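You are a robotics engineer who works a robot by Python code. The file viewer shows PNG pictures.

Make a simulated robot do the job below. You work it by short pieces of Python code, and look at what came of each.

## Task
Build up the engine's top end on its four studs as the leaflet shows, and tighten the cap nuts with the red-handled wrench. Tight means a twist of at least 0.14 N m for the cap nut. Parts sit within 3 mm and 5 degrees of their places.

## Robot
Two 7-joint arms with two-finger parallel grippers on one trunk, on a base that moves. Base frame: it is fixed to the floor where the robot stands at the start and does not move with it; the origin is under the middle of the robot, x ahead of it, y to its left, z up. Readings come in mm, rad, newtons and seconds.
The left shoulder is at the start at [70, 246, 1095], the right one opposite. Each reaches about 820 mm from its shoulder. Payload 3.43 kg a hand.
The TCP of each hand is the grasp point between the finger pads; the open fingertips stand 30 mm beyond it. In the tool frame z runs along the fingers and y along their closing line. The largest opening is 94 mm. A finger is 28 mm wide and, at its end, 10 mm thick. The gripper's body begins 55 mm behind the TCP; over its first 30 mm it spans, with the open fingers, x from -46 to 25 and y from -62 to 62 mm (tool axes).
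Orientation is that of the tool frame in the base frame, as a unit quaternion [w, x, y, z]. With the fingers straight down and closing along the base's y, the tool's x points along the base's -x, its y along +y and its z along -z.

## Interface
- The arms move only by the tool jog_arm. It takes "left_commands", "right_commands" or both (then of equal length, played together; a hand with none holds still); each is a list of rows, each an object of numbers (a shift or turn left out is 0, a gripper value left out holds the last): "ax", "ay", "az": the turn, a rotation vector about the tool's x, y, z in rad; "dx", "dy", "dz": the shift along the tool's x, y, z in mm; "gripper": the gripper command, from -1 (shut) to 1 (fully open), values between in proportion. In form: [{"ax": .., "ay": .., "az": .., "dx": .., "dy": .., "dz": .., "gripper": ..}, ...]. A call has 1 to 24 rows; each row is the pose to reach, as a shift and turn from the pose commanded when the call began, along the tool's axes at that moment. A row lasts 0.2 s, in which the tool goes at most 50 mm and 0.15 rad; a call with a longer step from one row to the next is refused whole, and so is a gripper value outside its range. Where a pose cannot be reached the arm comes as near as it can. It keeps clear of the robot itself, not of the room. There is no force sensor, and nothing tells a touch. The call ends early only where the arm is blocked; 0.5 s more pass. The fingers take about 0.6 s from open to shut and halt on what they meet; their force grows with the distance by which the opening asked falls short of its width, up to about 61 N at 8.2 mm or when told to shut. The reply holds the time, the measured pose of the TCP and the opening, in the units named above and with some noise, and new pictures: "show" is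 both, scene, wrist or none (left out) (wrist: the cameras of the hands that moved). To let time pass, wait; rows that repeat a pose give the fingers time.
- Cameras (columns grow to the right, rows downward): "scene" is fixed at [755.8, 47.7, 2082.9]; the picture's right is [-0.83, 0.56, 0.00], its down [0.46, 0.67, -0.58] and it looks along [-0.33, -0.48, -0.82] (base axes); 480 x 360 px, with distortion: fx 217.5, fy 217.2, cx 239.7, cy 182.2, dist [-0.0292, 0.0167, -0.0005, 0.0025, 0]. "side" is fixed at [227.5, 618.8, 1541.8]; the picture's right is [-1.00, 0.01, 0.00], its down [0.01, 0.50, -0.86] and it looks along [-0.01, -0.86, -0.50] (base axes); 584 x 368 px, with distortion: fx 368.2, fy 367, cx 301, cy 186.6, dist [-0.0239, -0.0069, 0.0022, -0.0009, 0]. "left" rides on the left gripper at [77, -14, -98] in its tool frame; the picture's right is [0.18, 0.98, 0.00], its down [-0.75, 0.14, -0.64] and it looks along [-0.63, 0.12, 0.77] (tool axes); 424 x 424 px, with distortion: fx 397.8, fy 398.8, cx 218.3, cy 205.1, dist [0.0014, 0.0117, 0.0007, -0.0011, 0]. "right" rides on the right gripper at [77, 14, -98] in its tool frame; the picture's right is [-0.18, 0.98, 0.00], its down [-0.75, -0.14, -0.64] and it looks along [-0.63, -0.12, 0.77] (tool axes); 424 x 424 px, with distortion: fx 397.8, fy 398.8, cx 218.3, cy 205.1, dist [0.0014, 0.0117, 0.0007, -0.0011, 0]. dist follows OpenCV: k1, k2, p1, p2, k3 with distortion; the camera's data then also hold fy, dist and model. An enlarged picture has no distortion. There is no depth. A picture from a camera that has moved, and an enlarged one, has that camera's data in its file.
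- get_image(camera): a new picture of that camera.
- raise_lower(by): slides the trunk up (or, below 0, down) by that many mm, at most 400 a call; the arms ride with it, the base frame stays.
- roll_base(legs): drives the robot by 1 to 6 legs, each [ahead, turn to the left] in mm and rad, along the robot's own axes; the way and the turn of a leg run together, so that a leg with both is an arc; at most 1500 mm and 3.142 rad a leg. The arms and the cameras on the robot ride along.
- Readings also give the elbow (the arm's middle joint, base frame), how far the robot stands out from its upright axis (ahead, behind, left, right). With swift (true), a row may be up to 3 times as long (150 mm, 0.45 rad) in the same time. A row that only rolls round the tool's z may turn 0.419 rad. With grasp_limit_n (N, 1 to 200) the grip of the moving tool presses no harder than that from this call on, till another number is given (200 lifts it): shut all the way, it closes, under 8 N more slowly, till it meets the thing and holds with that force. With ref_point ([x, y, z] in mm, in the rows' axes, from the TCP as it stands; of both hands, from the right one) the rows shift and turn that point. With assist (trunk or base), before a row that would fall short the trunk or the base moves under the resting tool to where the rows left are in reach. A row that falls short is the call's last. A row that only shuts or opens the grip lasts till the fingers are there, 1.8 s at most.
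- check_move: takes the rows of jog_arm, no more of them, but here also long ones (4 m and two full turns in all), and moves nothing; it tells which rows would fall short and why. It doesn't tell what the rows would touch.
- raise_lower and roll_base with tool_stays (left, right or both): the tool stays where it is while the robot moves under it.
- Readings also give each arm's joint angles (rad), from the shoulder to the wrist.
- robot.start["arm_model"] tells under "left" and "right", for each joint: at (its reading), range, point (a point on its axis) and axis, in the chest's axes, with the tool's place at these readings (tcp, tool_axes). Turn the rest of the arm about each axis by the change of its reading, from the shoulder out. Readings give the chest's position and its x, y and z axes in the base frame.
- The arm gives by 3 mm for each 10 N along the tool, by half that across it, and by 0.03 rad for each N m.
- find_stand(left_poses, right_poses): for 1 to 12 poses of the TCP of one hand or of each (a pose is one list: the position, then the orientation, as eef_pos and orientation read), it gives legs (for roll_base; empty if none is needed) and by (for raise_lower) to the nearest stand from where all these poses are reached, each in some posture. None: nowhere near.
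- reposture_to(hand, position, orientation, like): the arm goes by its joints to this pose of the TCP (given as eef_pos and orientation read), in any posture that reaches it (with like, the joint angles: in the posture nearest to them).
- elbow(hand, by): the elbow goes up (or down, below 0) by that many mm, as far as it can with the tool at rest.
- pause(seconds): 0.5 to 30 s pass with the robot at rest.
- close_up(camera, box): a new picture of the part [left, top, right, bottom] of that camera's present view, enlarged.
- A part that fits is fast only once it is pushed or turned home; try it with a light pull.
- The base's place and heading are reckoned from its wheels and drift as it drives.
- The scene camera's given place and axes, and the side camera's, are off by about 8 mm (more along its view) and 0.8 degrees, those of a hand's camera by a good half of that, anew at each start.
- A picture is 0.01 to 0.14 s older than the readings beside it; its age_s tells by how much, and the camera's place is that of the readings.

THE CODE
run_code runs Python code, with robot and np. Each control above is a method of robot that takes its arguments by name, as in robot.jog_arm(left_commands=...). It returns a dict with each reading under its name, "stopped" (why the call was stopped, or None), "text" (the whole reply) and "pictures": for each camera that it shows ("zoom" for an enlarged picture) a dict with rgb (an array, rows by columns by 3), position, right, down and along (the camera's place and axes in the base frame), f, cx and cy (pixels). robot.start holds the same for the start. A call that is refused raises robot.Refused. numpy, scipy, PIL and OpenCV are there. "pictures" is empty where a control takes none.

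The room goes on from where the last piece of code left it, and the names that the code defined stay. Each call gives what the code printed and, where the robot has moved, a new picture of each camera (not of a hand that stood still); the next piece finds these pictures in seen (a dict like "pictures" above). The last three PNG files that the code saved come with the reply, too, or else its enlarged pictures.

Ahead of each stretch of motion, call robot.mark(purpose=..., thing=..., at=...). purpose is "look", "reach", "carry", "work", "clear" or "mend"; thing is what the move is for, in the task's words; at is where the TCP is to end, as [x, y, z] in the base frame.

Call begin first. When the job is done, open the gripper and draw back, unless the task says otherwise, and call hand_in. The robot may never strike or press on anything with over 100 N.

Request:
begin()

```text
The code runs in /workdir/runs/start0.
t: 0.0
left_eef_pos: [421.6, -49.2, 1169.0]
left_orientation: [0.0, 0.0, 1.0, 0.001]
left_width: 94.1
left_joint angles: [2.688, -0.03, 0.956, 1.326, 0.232, -1.843, 1.511]
left_elbow: [214.4, 212.9, 1346.1]
right_eef_pos: [205.2, -210.2, 1207.3]
right_orientation: [0.0, 0.0, 1.0, 0.0]
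right_width: 93.9
right_joint angles: [2.754, 1.126, 1.538, 2.224, 1.574, 2.651, -2.896]
right_elbow: [127.6, -499.0, 1233.5]
trunk travel left (down, up): [-675.0, 165.0]
robot x, y, heading: [-3.5, 1.8, -0.003]
stands out: [476.0, 272.0, 312.0, 559.0]
chest position: [-0.1, -0.3, 1094.6]
chest axes: [[1.0, 0.0, -0.0001], [0.0, 1.0, 0.0002], [0.0001, -0.0002, 1.0]]
at 0 s; pictures: scene, right, left, side
```

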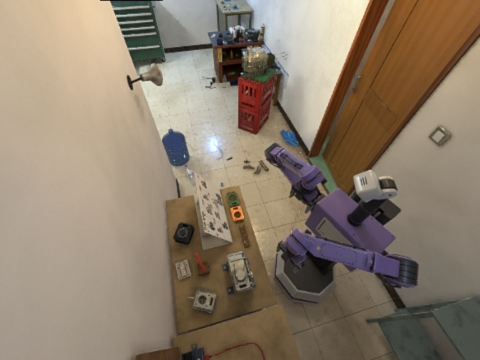

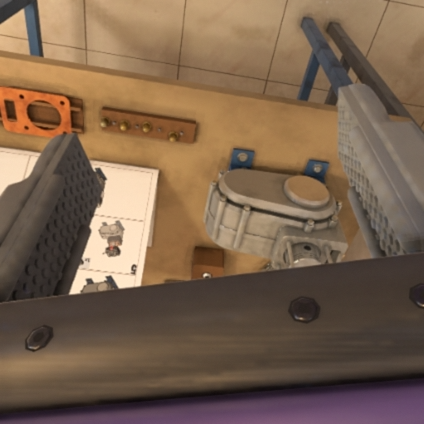

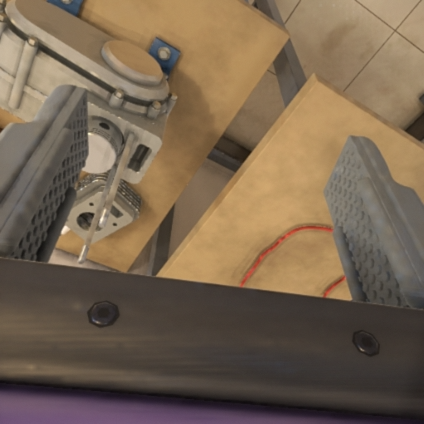

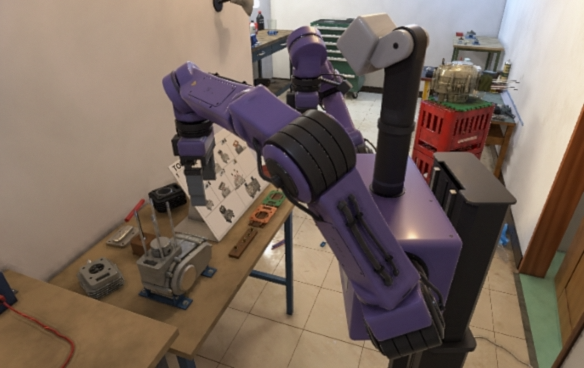

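```python
import json
from PIL import Image
print({k:(v if k!='pictures' else None) for k,v in robot.start.items() if k not in ('text',)})
def zoom(cam,box,name=None,scale=1):
    r=robot.close_up(camera=cam,box=box)
    p=r['pictures']['zoom']
    if name: Image.fromarray(p['rgb']).save(name)
    return p
z1=zoom('scene',[160,170,280,330],'a.png')
z2=zoom('side',[70,140,300,320],'b.png')
z3=zoom('scene',[190,170,250,250],'c.png')
print({k:v for k,v in z1.items() if k!='rgb'}, z1['rgb'].shape)
```

```text
{'stopped': None, 't': 0.0, 'left_eef_pos': [421.6, -49.2, 1169.0], 'left_orientation': [0.0, 0.0, 1.0, 0.001], 'left_width': 94.1, 'left_joint angles': [2.688, -0.03, 0.956, 1.326, 0.232, -1.843, 1.511], 'left_elbow': [214.4, 212.9, 1346.1], 'right_eef_pos': [205.2, -210.2, 1207.3], 'right_orientation': [0.0, 0.0, 1.0, 0.0], 'right_width': 93.9, 'right_joint angles': [2.754, 1.126, 1.538, 2.224, 1.574, 2.651, -2.896], 'right_elbow': [127.6, -499.0, 1233.5], 'trunk travel left (down, up)': [-675.0, 165.0], 'robot x, y, heading': [-3.5, 1.8, -0.003], 'stands out': [476.0, 272.0, 312.0, 559.0], 'chest position': [-0.1, -0.3, 1094.6], 'chest axes': [[1.0, 0.0, -0.0001], [0.0, 1.0, 0.0002], [0.0001, -0.0002, 1.0]], 'pictures': None, 'arm_model': {'left': {'at': [2.68781, -0.02897, 0.95679, 1.32645, 0.23143, -1.84254, 1.51128], 'range': [[-1.15192, 2.96706], [-0.40143, 2.56563], [-2.56563, 2.56563], [0.03491, 2.51327], [-2.86234, 2.86234], [-2.86234, 2.86234], [-3.00197, 3.00197]], 'point': [[69.9, 177.2, 0.0], [69.9, 246.4, 0.0], [108.0, 243.9, 78.1], [211.8, 213.9, 252.1], [284.8, 133.3, 274.7], [420.9, -48.6, 263.8], [420.9, -48.6, 208.8]], 'axis': [[0.0, -1.0, 0.0002], [-0.8988, 0.0001, 0.4383], [-0.4381, 0.0289, -0.8985], [0.742, 0.5758, -0.3433], [-0.5984, 0.7998, 0.0482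], [-0.8646, -0.0516, 0.4998], [-0.0005, 0.0006, 1.0]], 'slides': [False, False, False, False, False, False, False], 'tcp': [421.0, -48.7, 73.8], 'tool_axes': [[-1.0, -0.0005, -0.0005], [-0.0005, 1.0, -0.0006], [0.0005, -0.0006, -1.0]]}, 'right': {'at': [2.75483, 1.12539, 1.53781, 2.22268, 1.57464, 2.65168, -2.89498], 'range': [[-1.15192, 2.96706], [-0.40143, 2.56563], [-2.56563, 2.56563], [0.03491, 2.51327], [-2.86234, 2.86234], [-2.86234, 2.86234], [-3.00197, 3.00197]], 'point': [[69.9, -176.9, 0.1], [69.9, -246.1, 0.1], [84.0, -324.5, 34.8], [128.0, -494.6, 140.1], [159.4, -412.9, 208.4], [204.1, -210.5, 302.1], [204.0, -210.4, 247.1]], 'axis': [[0.0, -1.0, 0.0002], [0.9261, -0.0001, -0.3772], [0.1625, -0.9023, 0.3992], [-0.9144, 0.0143, 0.4046], [0.1961, 0.8899, 0.4118], [-0.2117, 0.8399, -0.4997], [-0.0003, 0.0005, -1.0]], 'slides': [False, False, False, False, False, False, False], 'tcp': [204.0, -210.4, 112.1], 'tool_axes': [[-1.0, -0.0001, 0.0003], [-0.0001, 1.0, 0.0005], [-0.0003, 0.0005, -1.0]]}}}
{'position': array([ 755.8,   47.7, 2082.9]), 'right': array([-0.8255,  0.5643,  0.    ]), 'down': array([ 0.461 ,  0.6744, -0.5767]), 'along': array([-0.3254, -0.4761, -0.817 ]), 'f': 479.5, 'cx': 284.9, 'cy': 27.0, 'age_s': 0.049} (358, 480, 3)
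at 0 s; pictures: a.png, b.png, c.png
```

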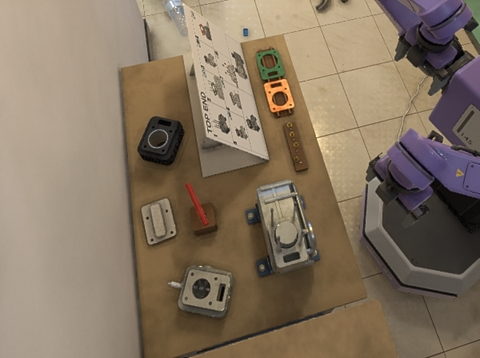

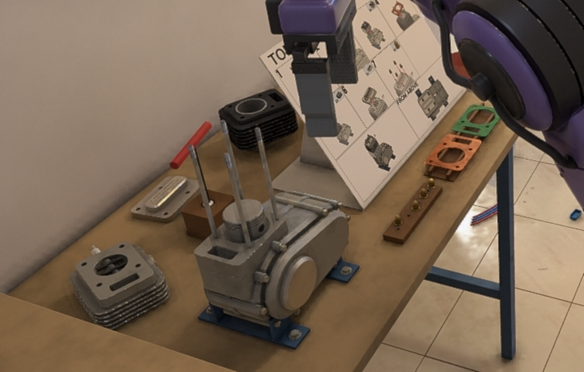

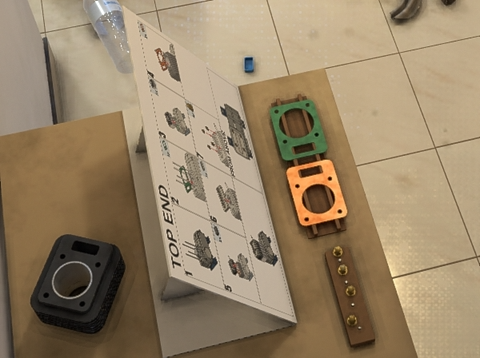

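```python
z1=zoom('scene',[200,172,240,212],'a.png')
z2=zoom('scene',[195,205,245,250],'b.png')
z3=zoom('side',[170,135,270,245],'c.png')
print(z1['rgb'].shape,z2['rgb'].shape,z3['rgb'].shape)
```

```text
(358, 480, 3) (358, 480, 3) (372, 584, 3)
at 0 s; pictures: a.png, b.png, c.png
```

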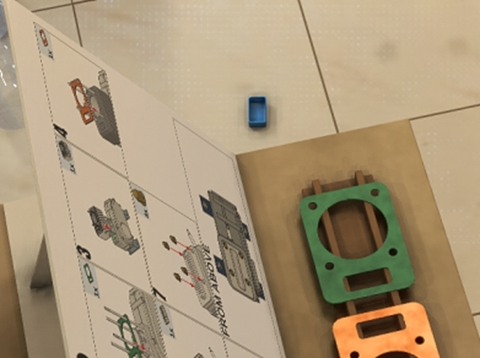

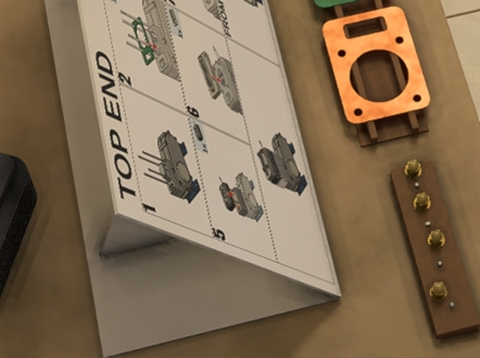

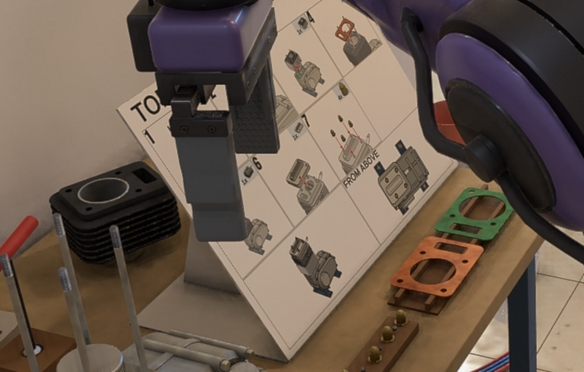

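```python
import cv2
from scipy.spatial.transform import Rotation as Rot
def camR(p): return np.array([p['right'],p['down'],p['along']],float)
def ray(p,u,v):
    d=np.array([(u-p['cx'])/p['f'],(v-p['cy'])/p.get('fy',p['f']),1.0])
    if p.get('dist') is not None:
        K=np.array([[p['f'],0,p['cx']],[0,p.get('fy',p['f']),p['cy']],[0,0,1.]])
        q=cv2.undistortPoints(np.array([[[u,v]]],float),K,np.array(p['dist'],float))[0,0]
        d=np.array([q[0],q[1],1.0])
    w=camR(p).T@d
    return np.array(p['position'],float),w/np.linalg.norm(w)
def proj(p,X):
    X=np.atleast_2d(np.array(X,float))
    c=(X-np.array(p['position']))@camR(p).T
    K=np.array([[p['f'],0,p['cx']],[0,p.get('fy',p['f']),p['cy']],[0,0,1.]])
    dist=np.array(p['dist'],float) if p.get('dist') is not None else np.zeros(5)
    uv,_=cv2.projectPoints(c.reshape(-1,1,3),np.zeros(3),np.zeros(3),K,dist)
    return uv.reshape(-1,2)
def onz(p,u,v,z):
    o,d=ray(p,u,v); return o+d*(z-o[2])/d[2]
def tri(obs):
    A=np.zeros((3,3));b=np.zeros(3);rs=[]
    for p,u,v in obs:
        o,d=ray(p,u,v);M=np.eye(3)-np.outer(d,d);A+=M;b+=M@o;rs.append((o,d))
    X=np.linalg.solve(A,b)
    return X,[float(np.linalg.norm(np.cross(X-o,d))) for o,d in rs]
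def save(p,name,scale=1):
    im=Image.fromarray(p['rgb'] if isinstance(p,dict) else p)
    if scale!=1: im=im.resize((int(im.width*scale),int(im.height*scale)),Image.LANCZOS)
    im.save(name)
for k,p in robot.start['pictures'].items(): print(k,{a:b for a,b in p.items() if a!='rgb'})
S1=zoom('scene',[185,170,265,230]); S2=zoom('scene',[185,205,265,265]); 
D1=zoom('side',[170,135,267,196]); D2=zoom('side',[170,185,267,246])
save(S1,'a.png',2); save(S2,'b.png',2); save(D2,'c.png',2)
```

```text
scene {'position': array([ 755.8,   47.7, 2082.9]), 'right': array([-0.8255,  0.5643,  0.    ]), 'down': array([ 0.461 ,  0.6744, -0.5767]), 'along': array([-0.3254, -0.4761, -0.817 ]), 'f': 217.5, 'cx': 239.7, 'cy': 182.2, 'fy': 217.2, 'dist': array([-0.0292,  0.0167, -0.0005,  0.0025,  0.    ]), 'model': 'radial', 'age_s': 0.049}
right {'position': array([ 128.5, -196.5, 1305. ]), 'right': array([ 1.827e-01,  9.831e-01, -1.000e-04]), 'down': array([ 0.7544, -0.1402,  0.6413]), 'along': array([ 0.6305, -0.1172, -0.7673]), 'f': 397.8, 'cx': 218.3, 'cy': 205.1, 'fy': 398.8, 'dist': array([ 0.0014,  0.0117,  0.0007, -0.0011,  0.    ]), 'model': 'radial', 'age_s': 0.026}
left {'position': array([ 343.8,  -63.2, 1266.1]), 'right': array([-1.837e-01,  9.830e-01, -7.000e-04]), 'down': array([0.7535, 0.1412, 0.642 ]), 'along': array([ 0.6312,  0.1174, -0.7667]), 'f': 397.8, 'cx': 218.3, 'cy': 205.1, 'fy': 398.8, 'dist': array([ 0.0014,  0.0117,  0.0007, -0.0011,  0.    ]), 'model': 'radial', 'age_s': 0.018}
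side {'position': array([ 227.5,  618.8, 1541.8]), 'right': array([-0.9999,  0.013 ,  0.    ]), 'down': array([ 0.0065,  0.5043, -0.8635]), 'along': array([-0.0112, -0.8634, -0.5043]), 'f': 368.2, 'cx': 301.0, 'cy': 186.6, 'fy': 367.0, 'dist': array([-0.0239, -0.0069,  0.0022, -0.0009,  0.    ]), 'model': 'radial', 'age_s': 0.03}
at 0 s; pictures: a.png, b.png, c.png
```

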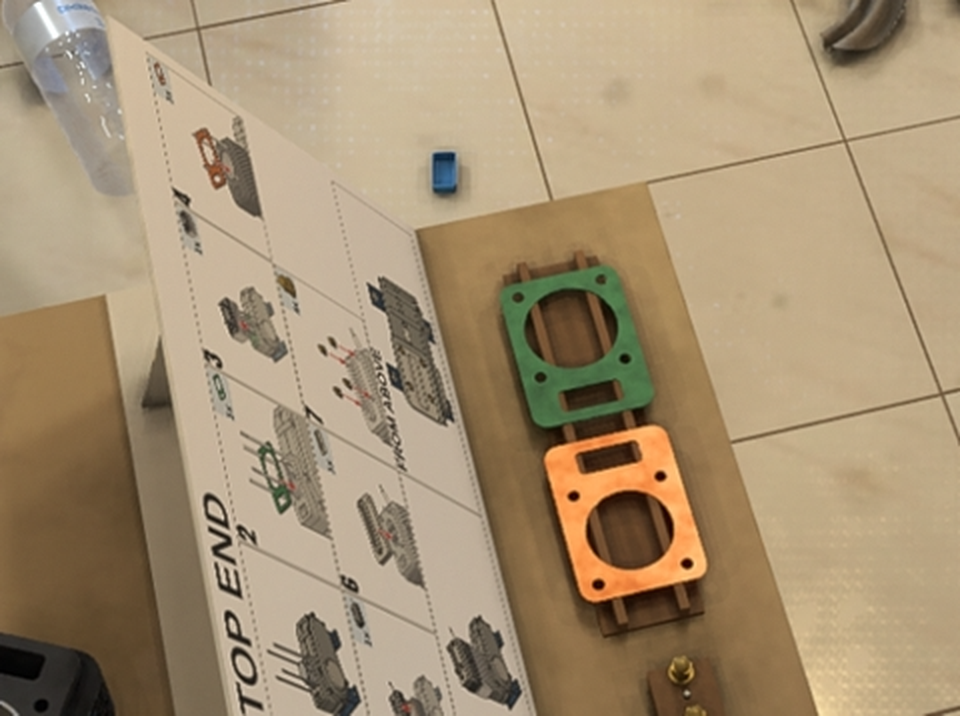

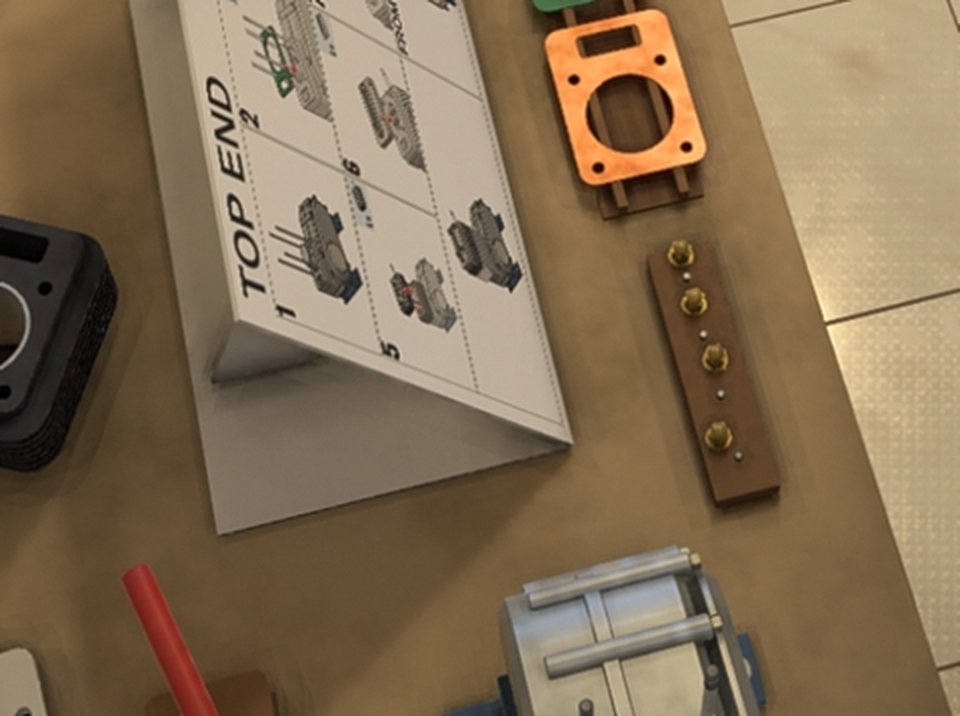

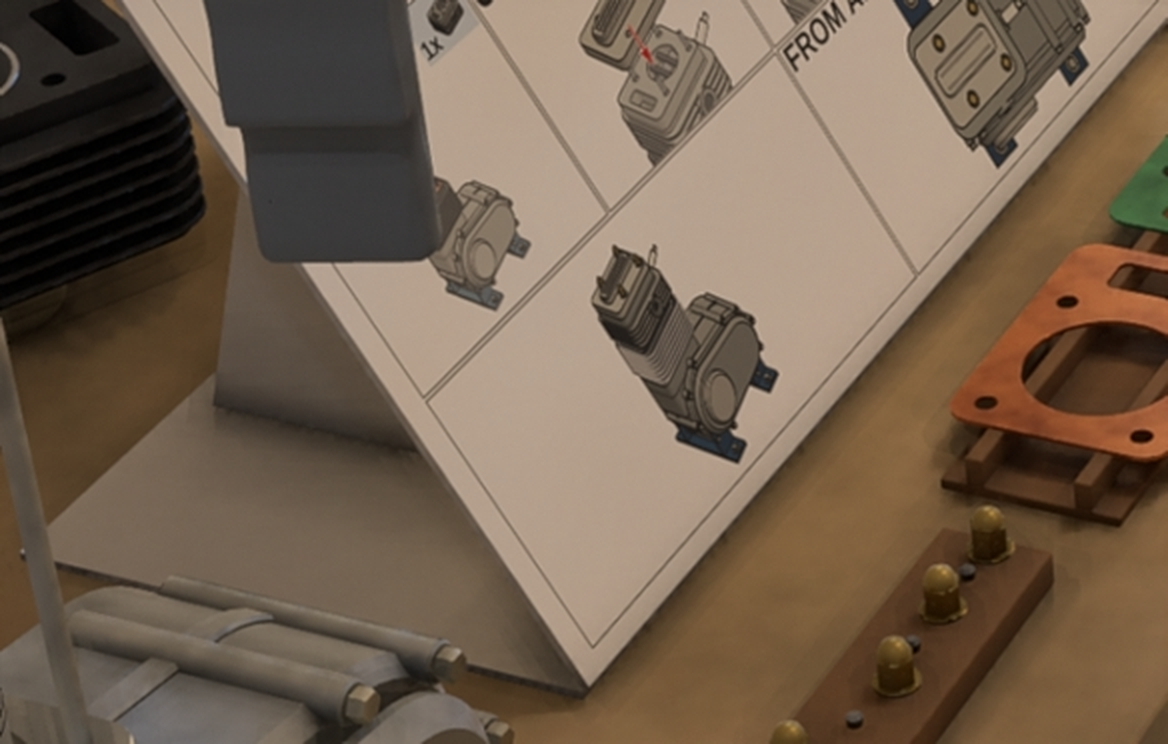

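```python
def un(u,v,s=2): return ((u+0.5)/s-0.5,(v+0.5)/s-0.5)
BL,e=tri([(S2,*un(572,441)),(D2,*un(588,690))]);print(BL,e)
D0=zoom('side',[160,130,257,191]); save(D0,'a.png',2)
R1=zoom('right',[0,130,200,330]); save(R1,'b.png',2)
print(onz(S1,*un(416,230),BL[2]))
```

```text
[ 509.2064967  -385.87160145  728.36736774] [11.0747393470048, 11.07473934700493]
[ 377.35078037 -773.14278959  728.36736774]
at 0 s; pictures: a.png, b.png
```

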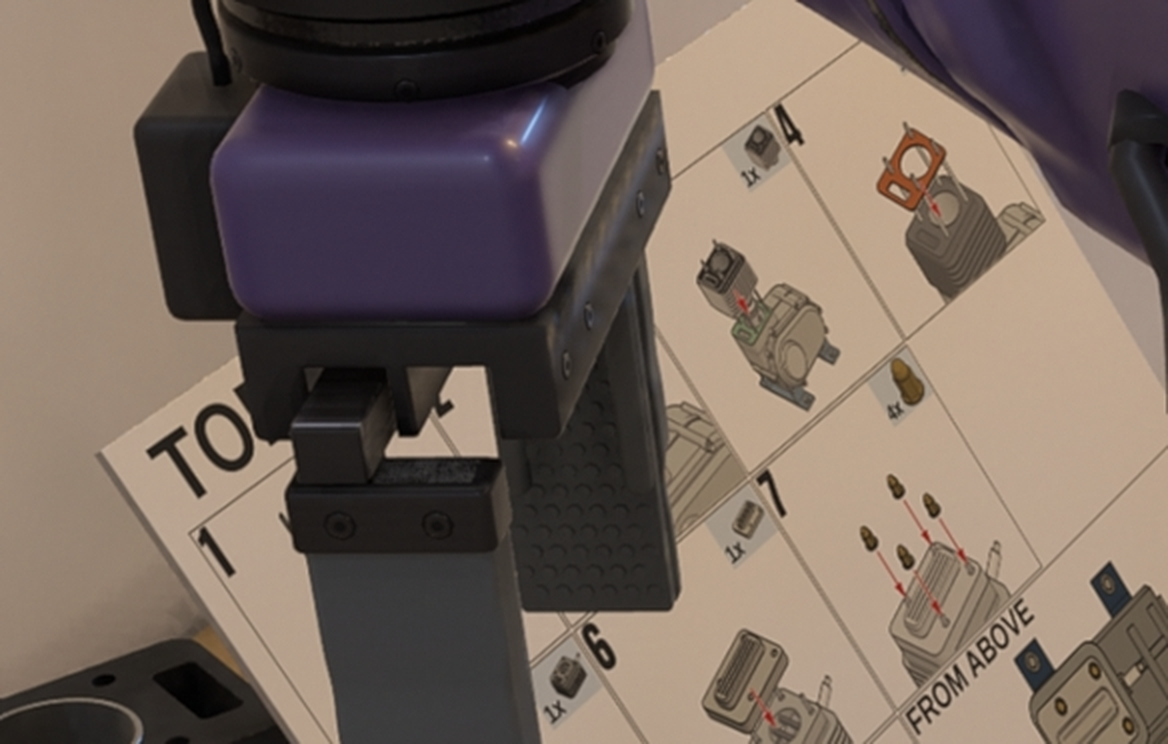

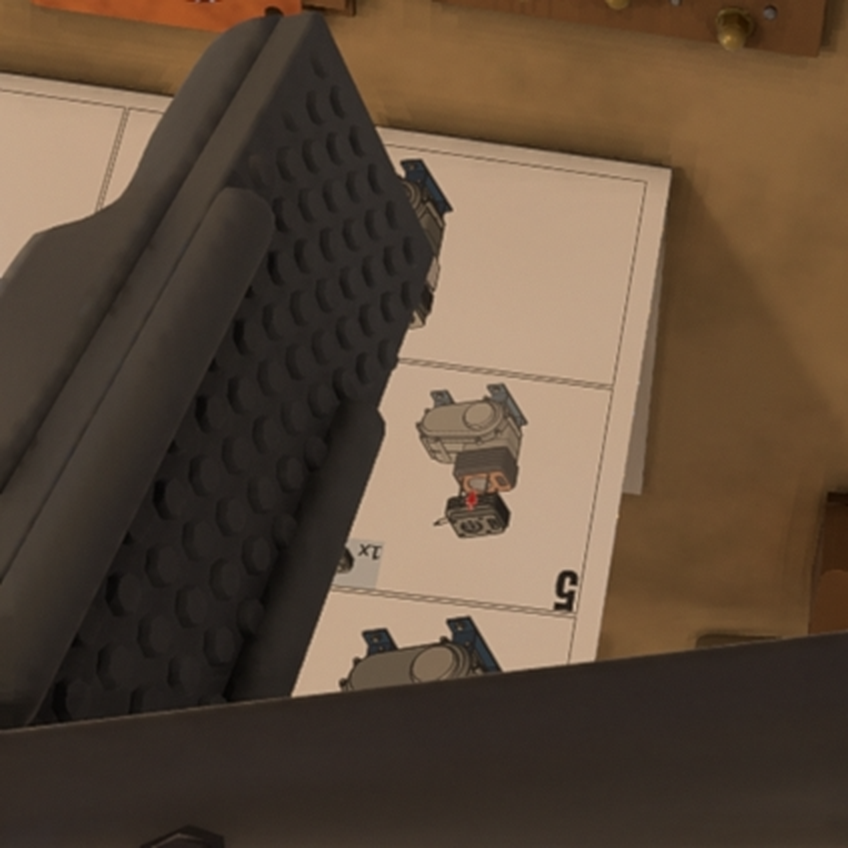

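```python
A=zoom('side',[215,160,265,225]); save(A,'a.png',2)
B=zoom('scene',[215,245,265,300]); save(B,'b.png',2)
C=zoom('side',[125,195,222,310]); save(C,'c.png',2)
```

```text
at 0 s; pictures: a.png, b.png, c.png
```

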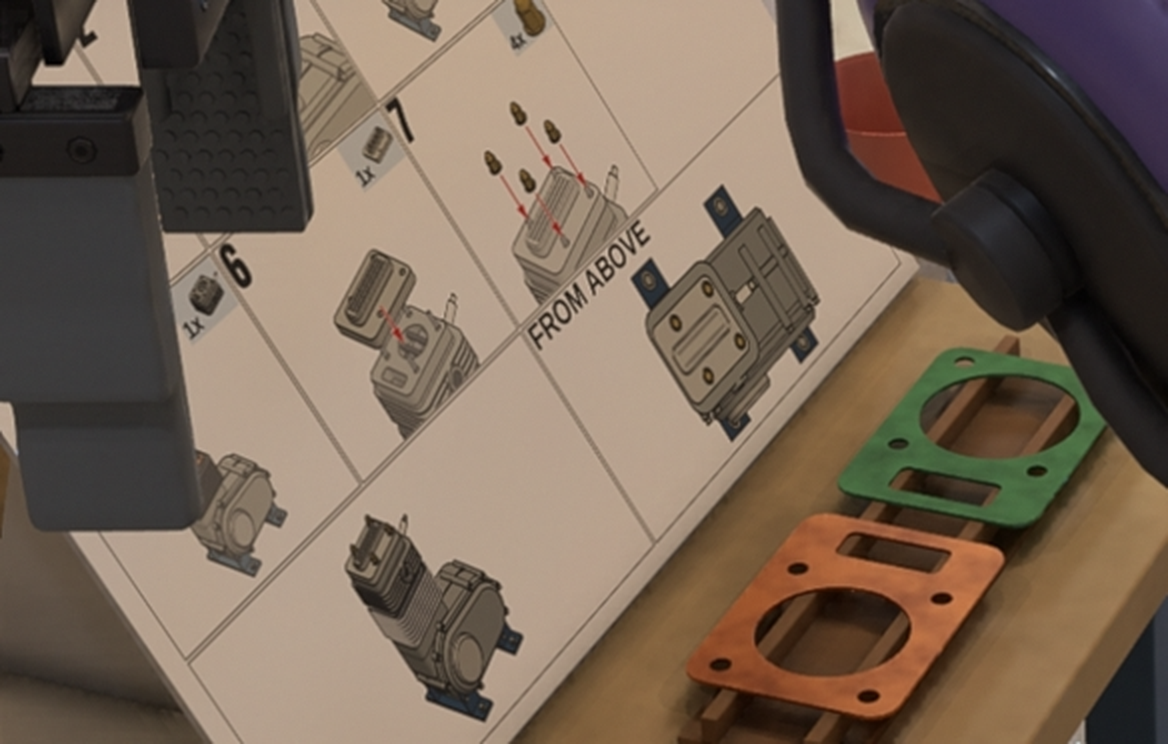

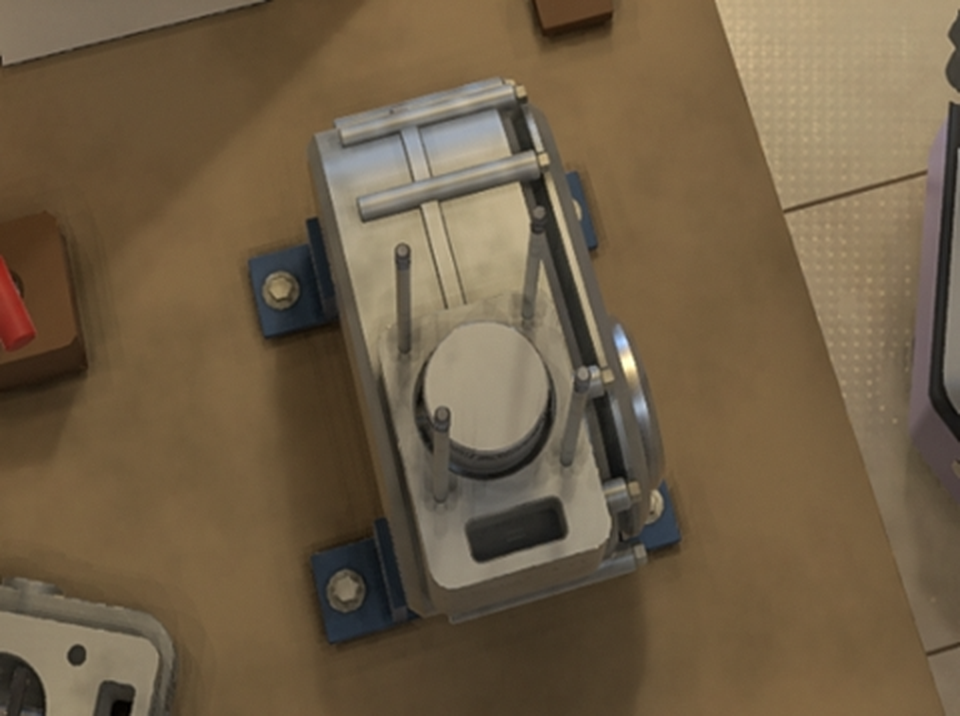

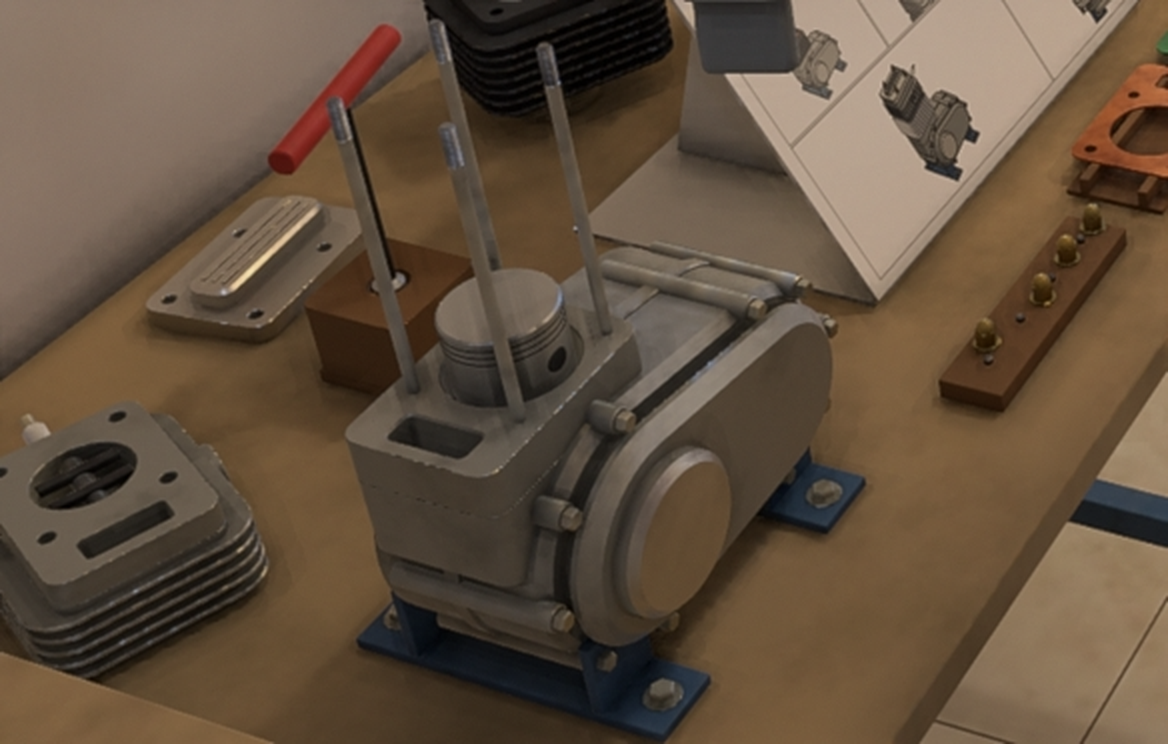

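```python
E=zoom('scene',[165,250,225,320]); save(E,'a.png',2)
F=zoom('side',[65,215,162,305]); save(F,'b.png',2)
G=zoom('scene',[160,212,230,272]); save(G,'c.png',2)
```

```text
at 0 s; pictures: a.png, b.png, c.png
```

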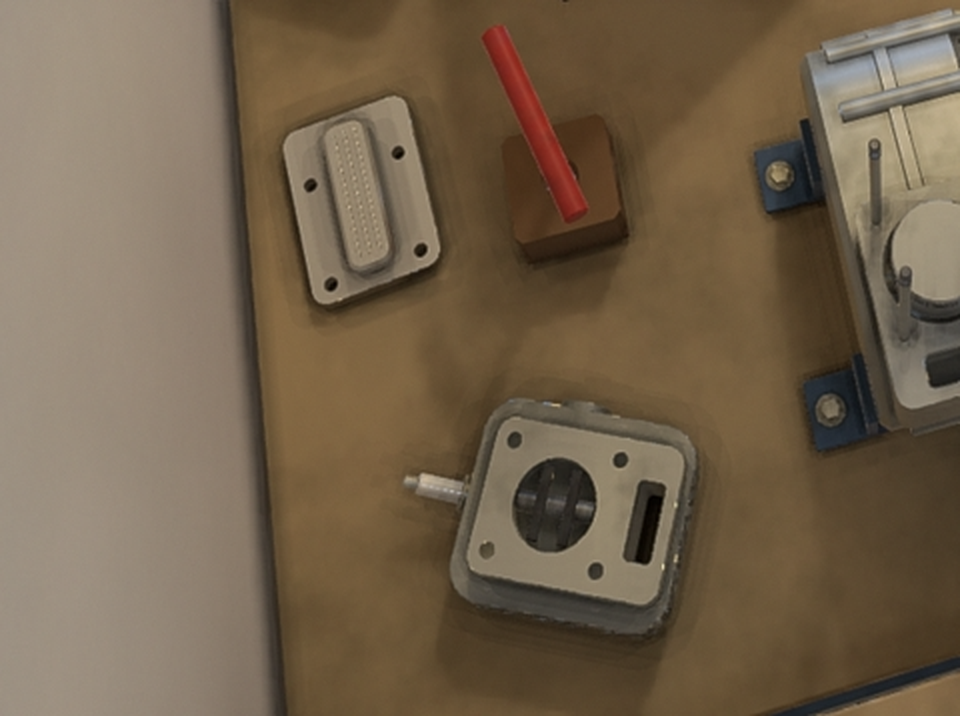

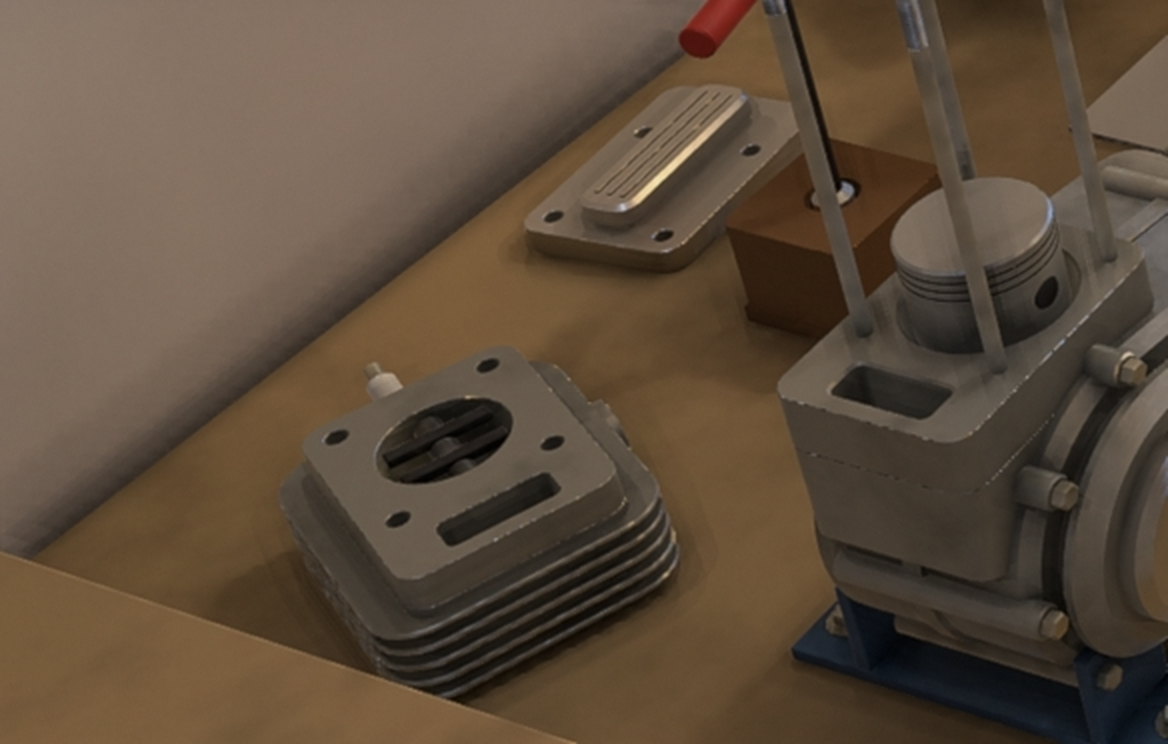

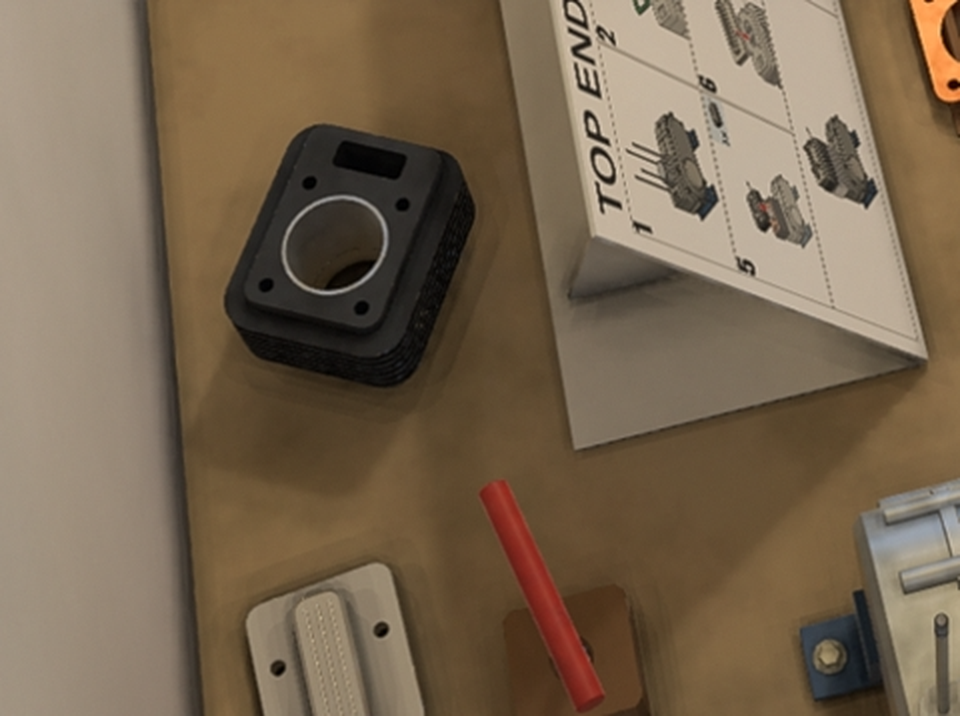

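```python
L1=zoom('left',[0,0,212,212]); save(L1,'a.png',2.5)
L2=zoom('left',[40,110,200,270]); save(L2,'b.png',2.5)
R2=zoom('right',[190,130,360,300]); save(R2,'c.png',2.5)
```

```text
at 0 s; pictures: a.png, b.png, c.png
```

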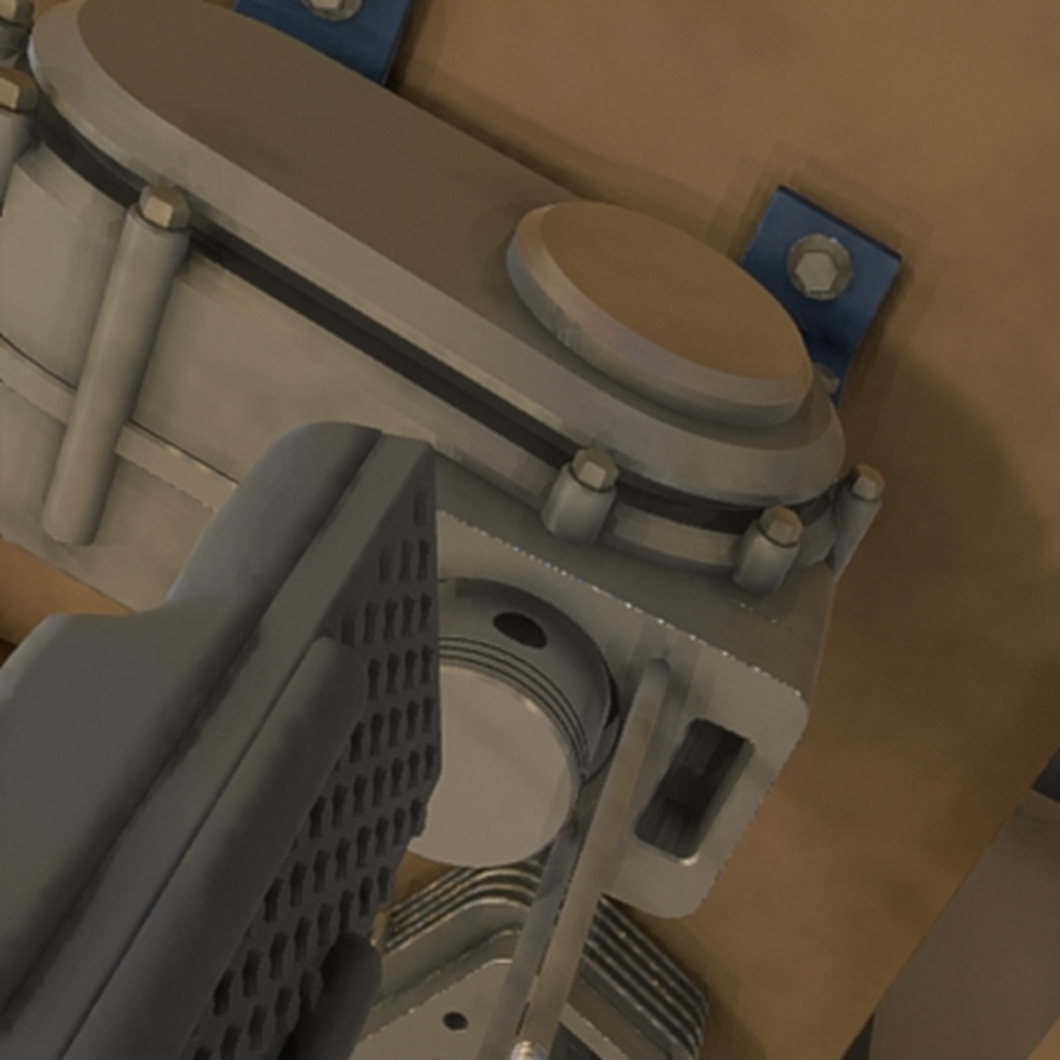

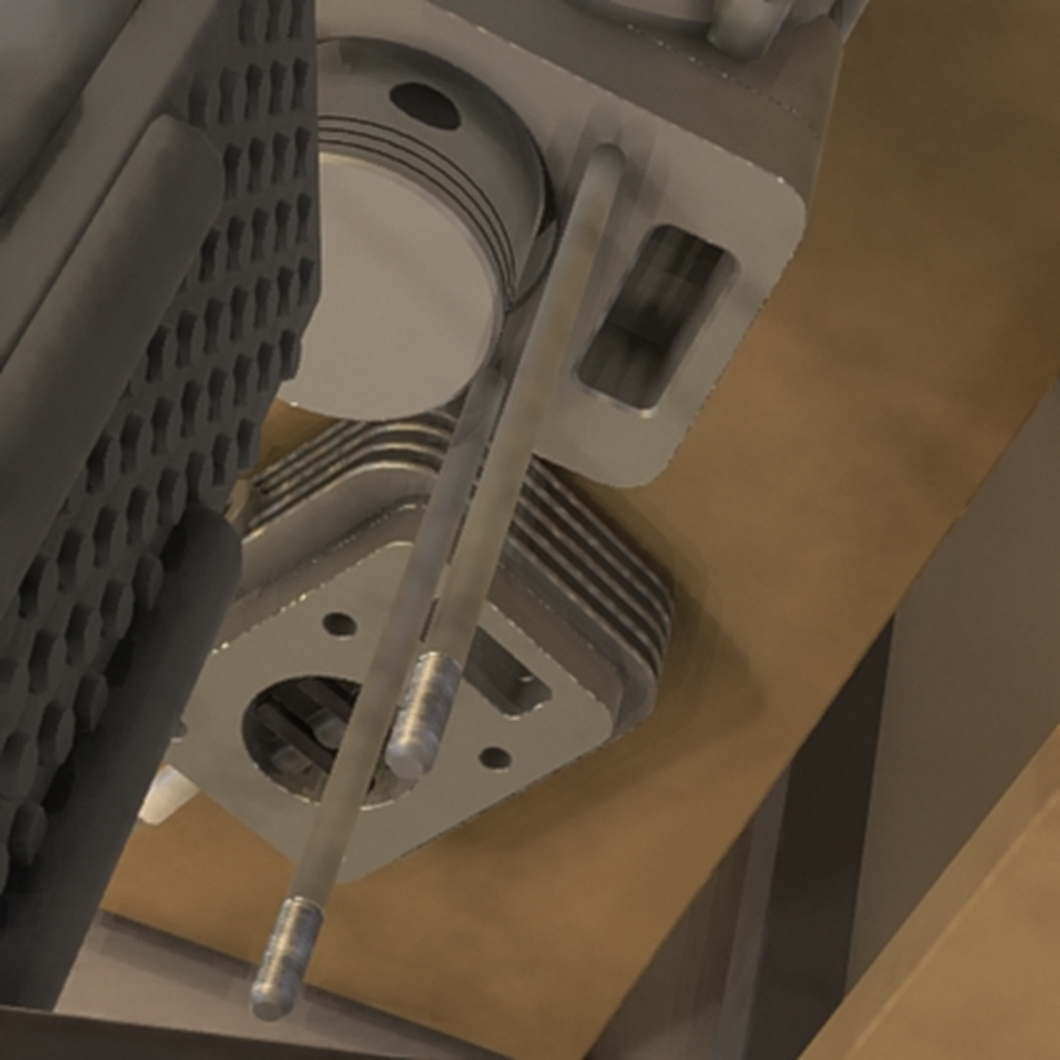

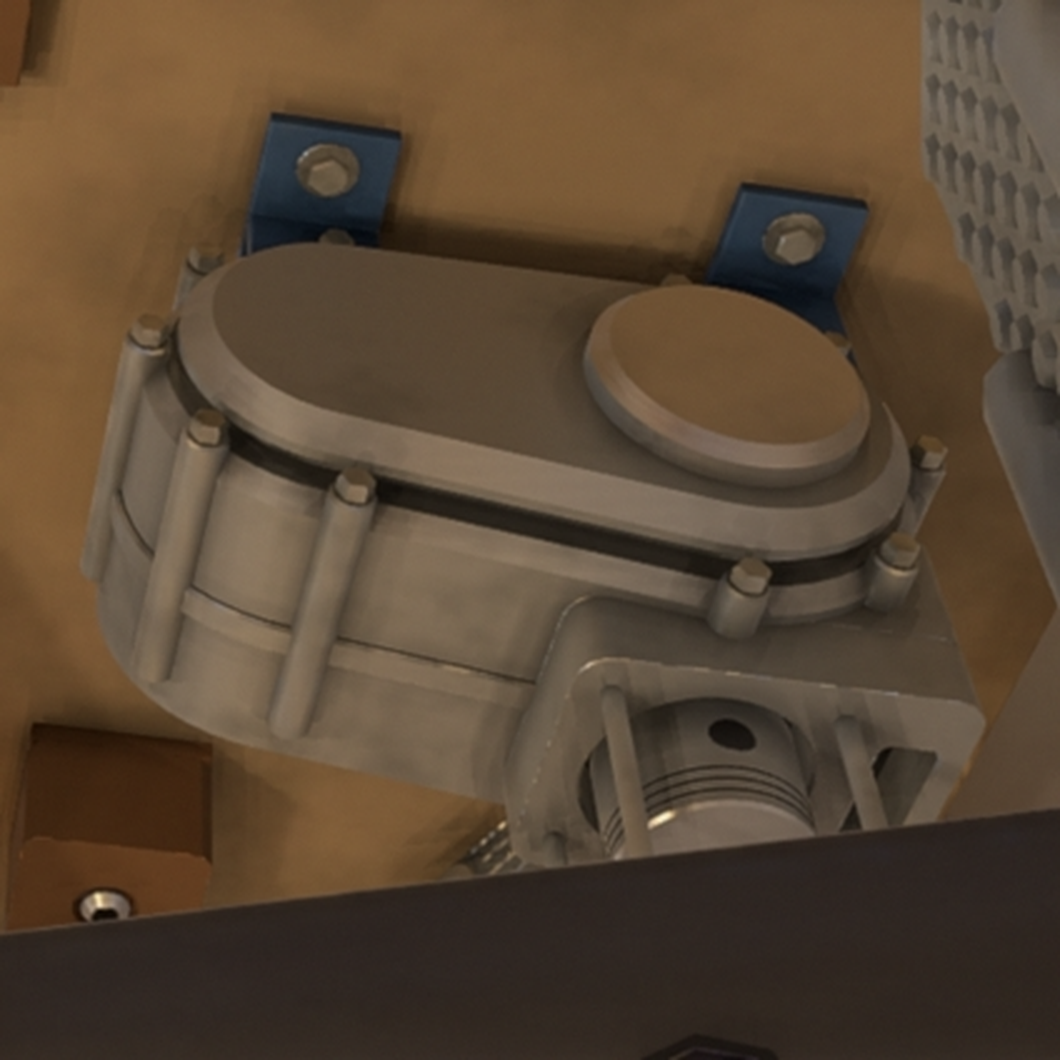

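```python
R3=zoom('right',[0,40,210,250]); save(R3,'a.png',2.5)
H=zoom('side',[215,175,312,262]); save(H,'b.png',2)
I=zoom('side',[120,165,217,226]); save(I,'c.png',2)
```

```text
at 0 s; pictures: a.png, b.png, c.png
```

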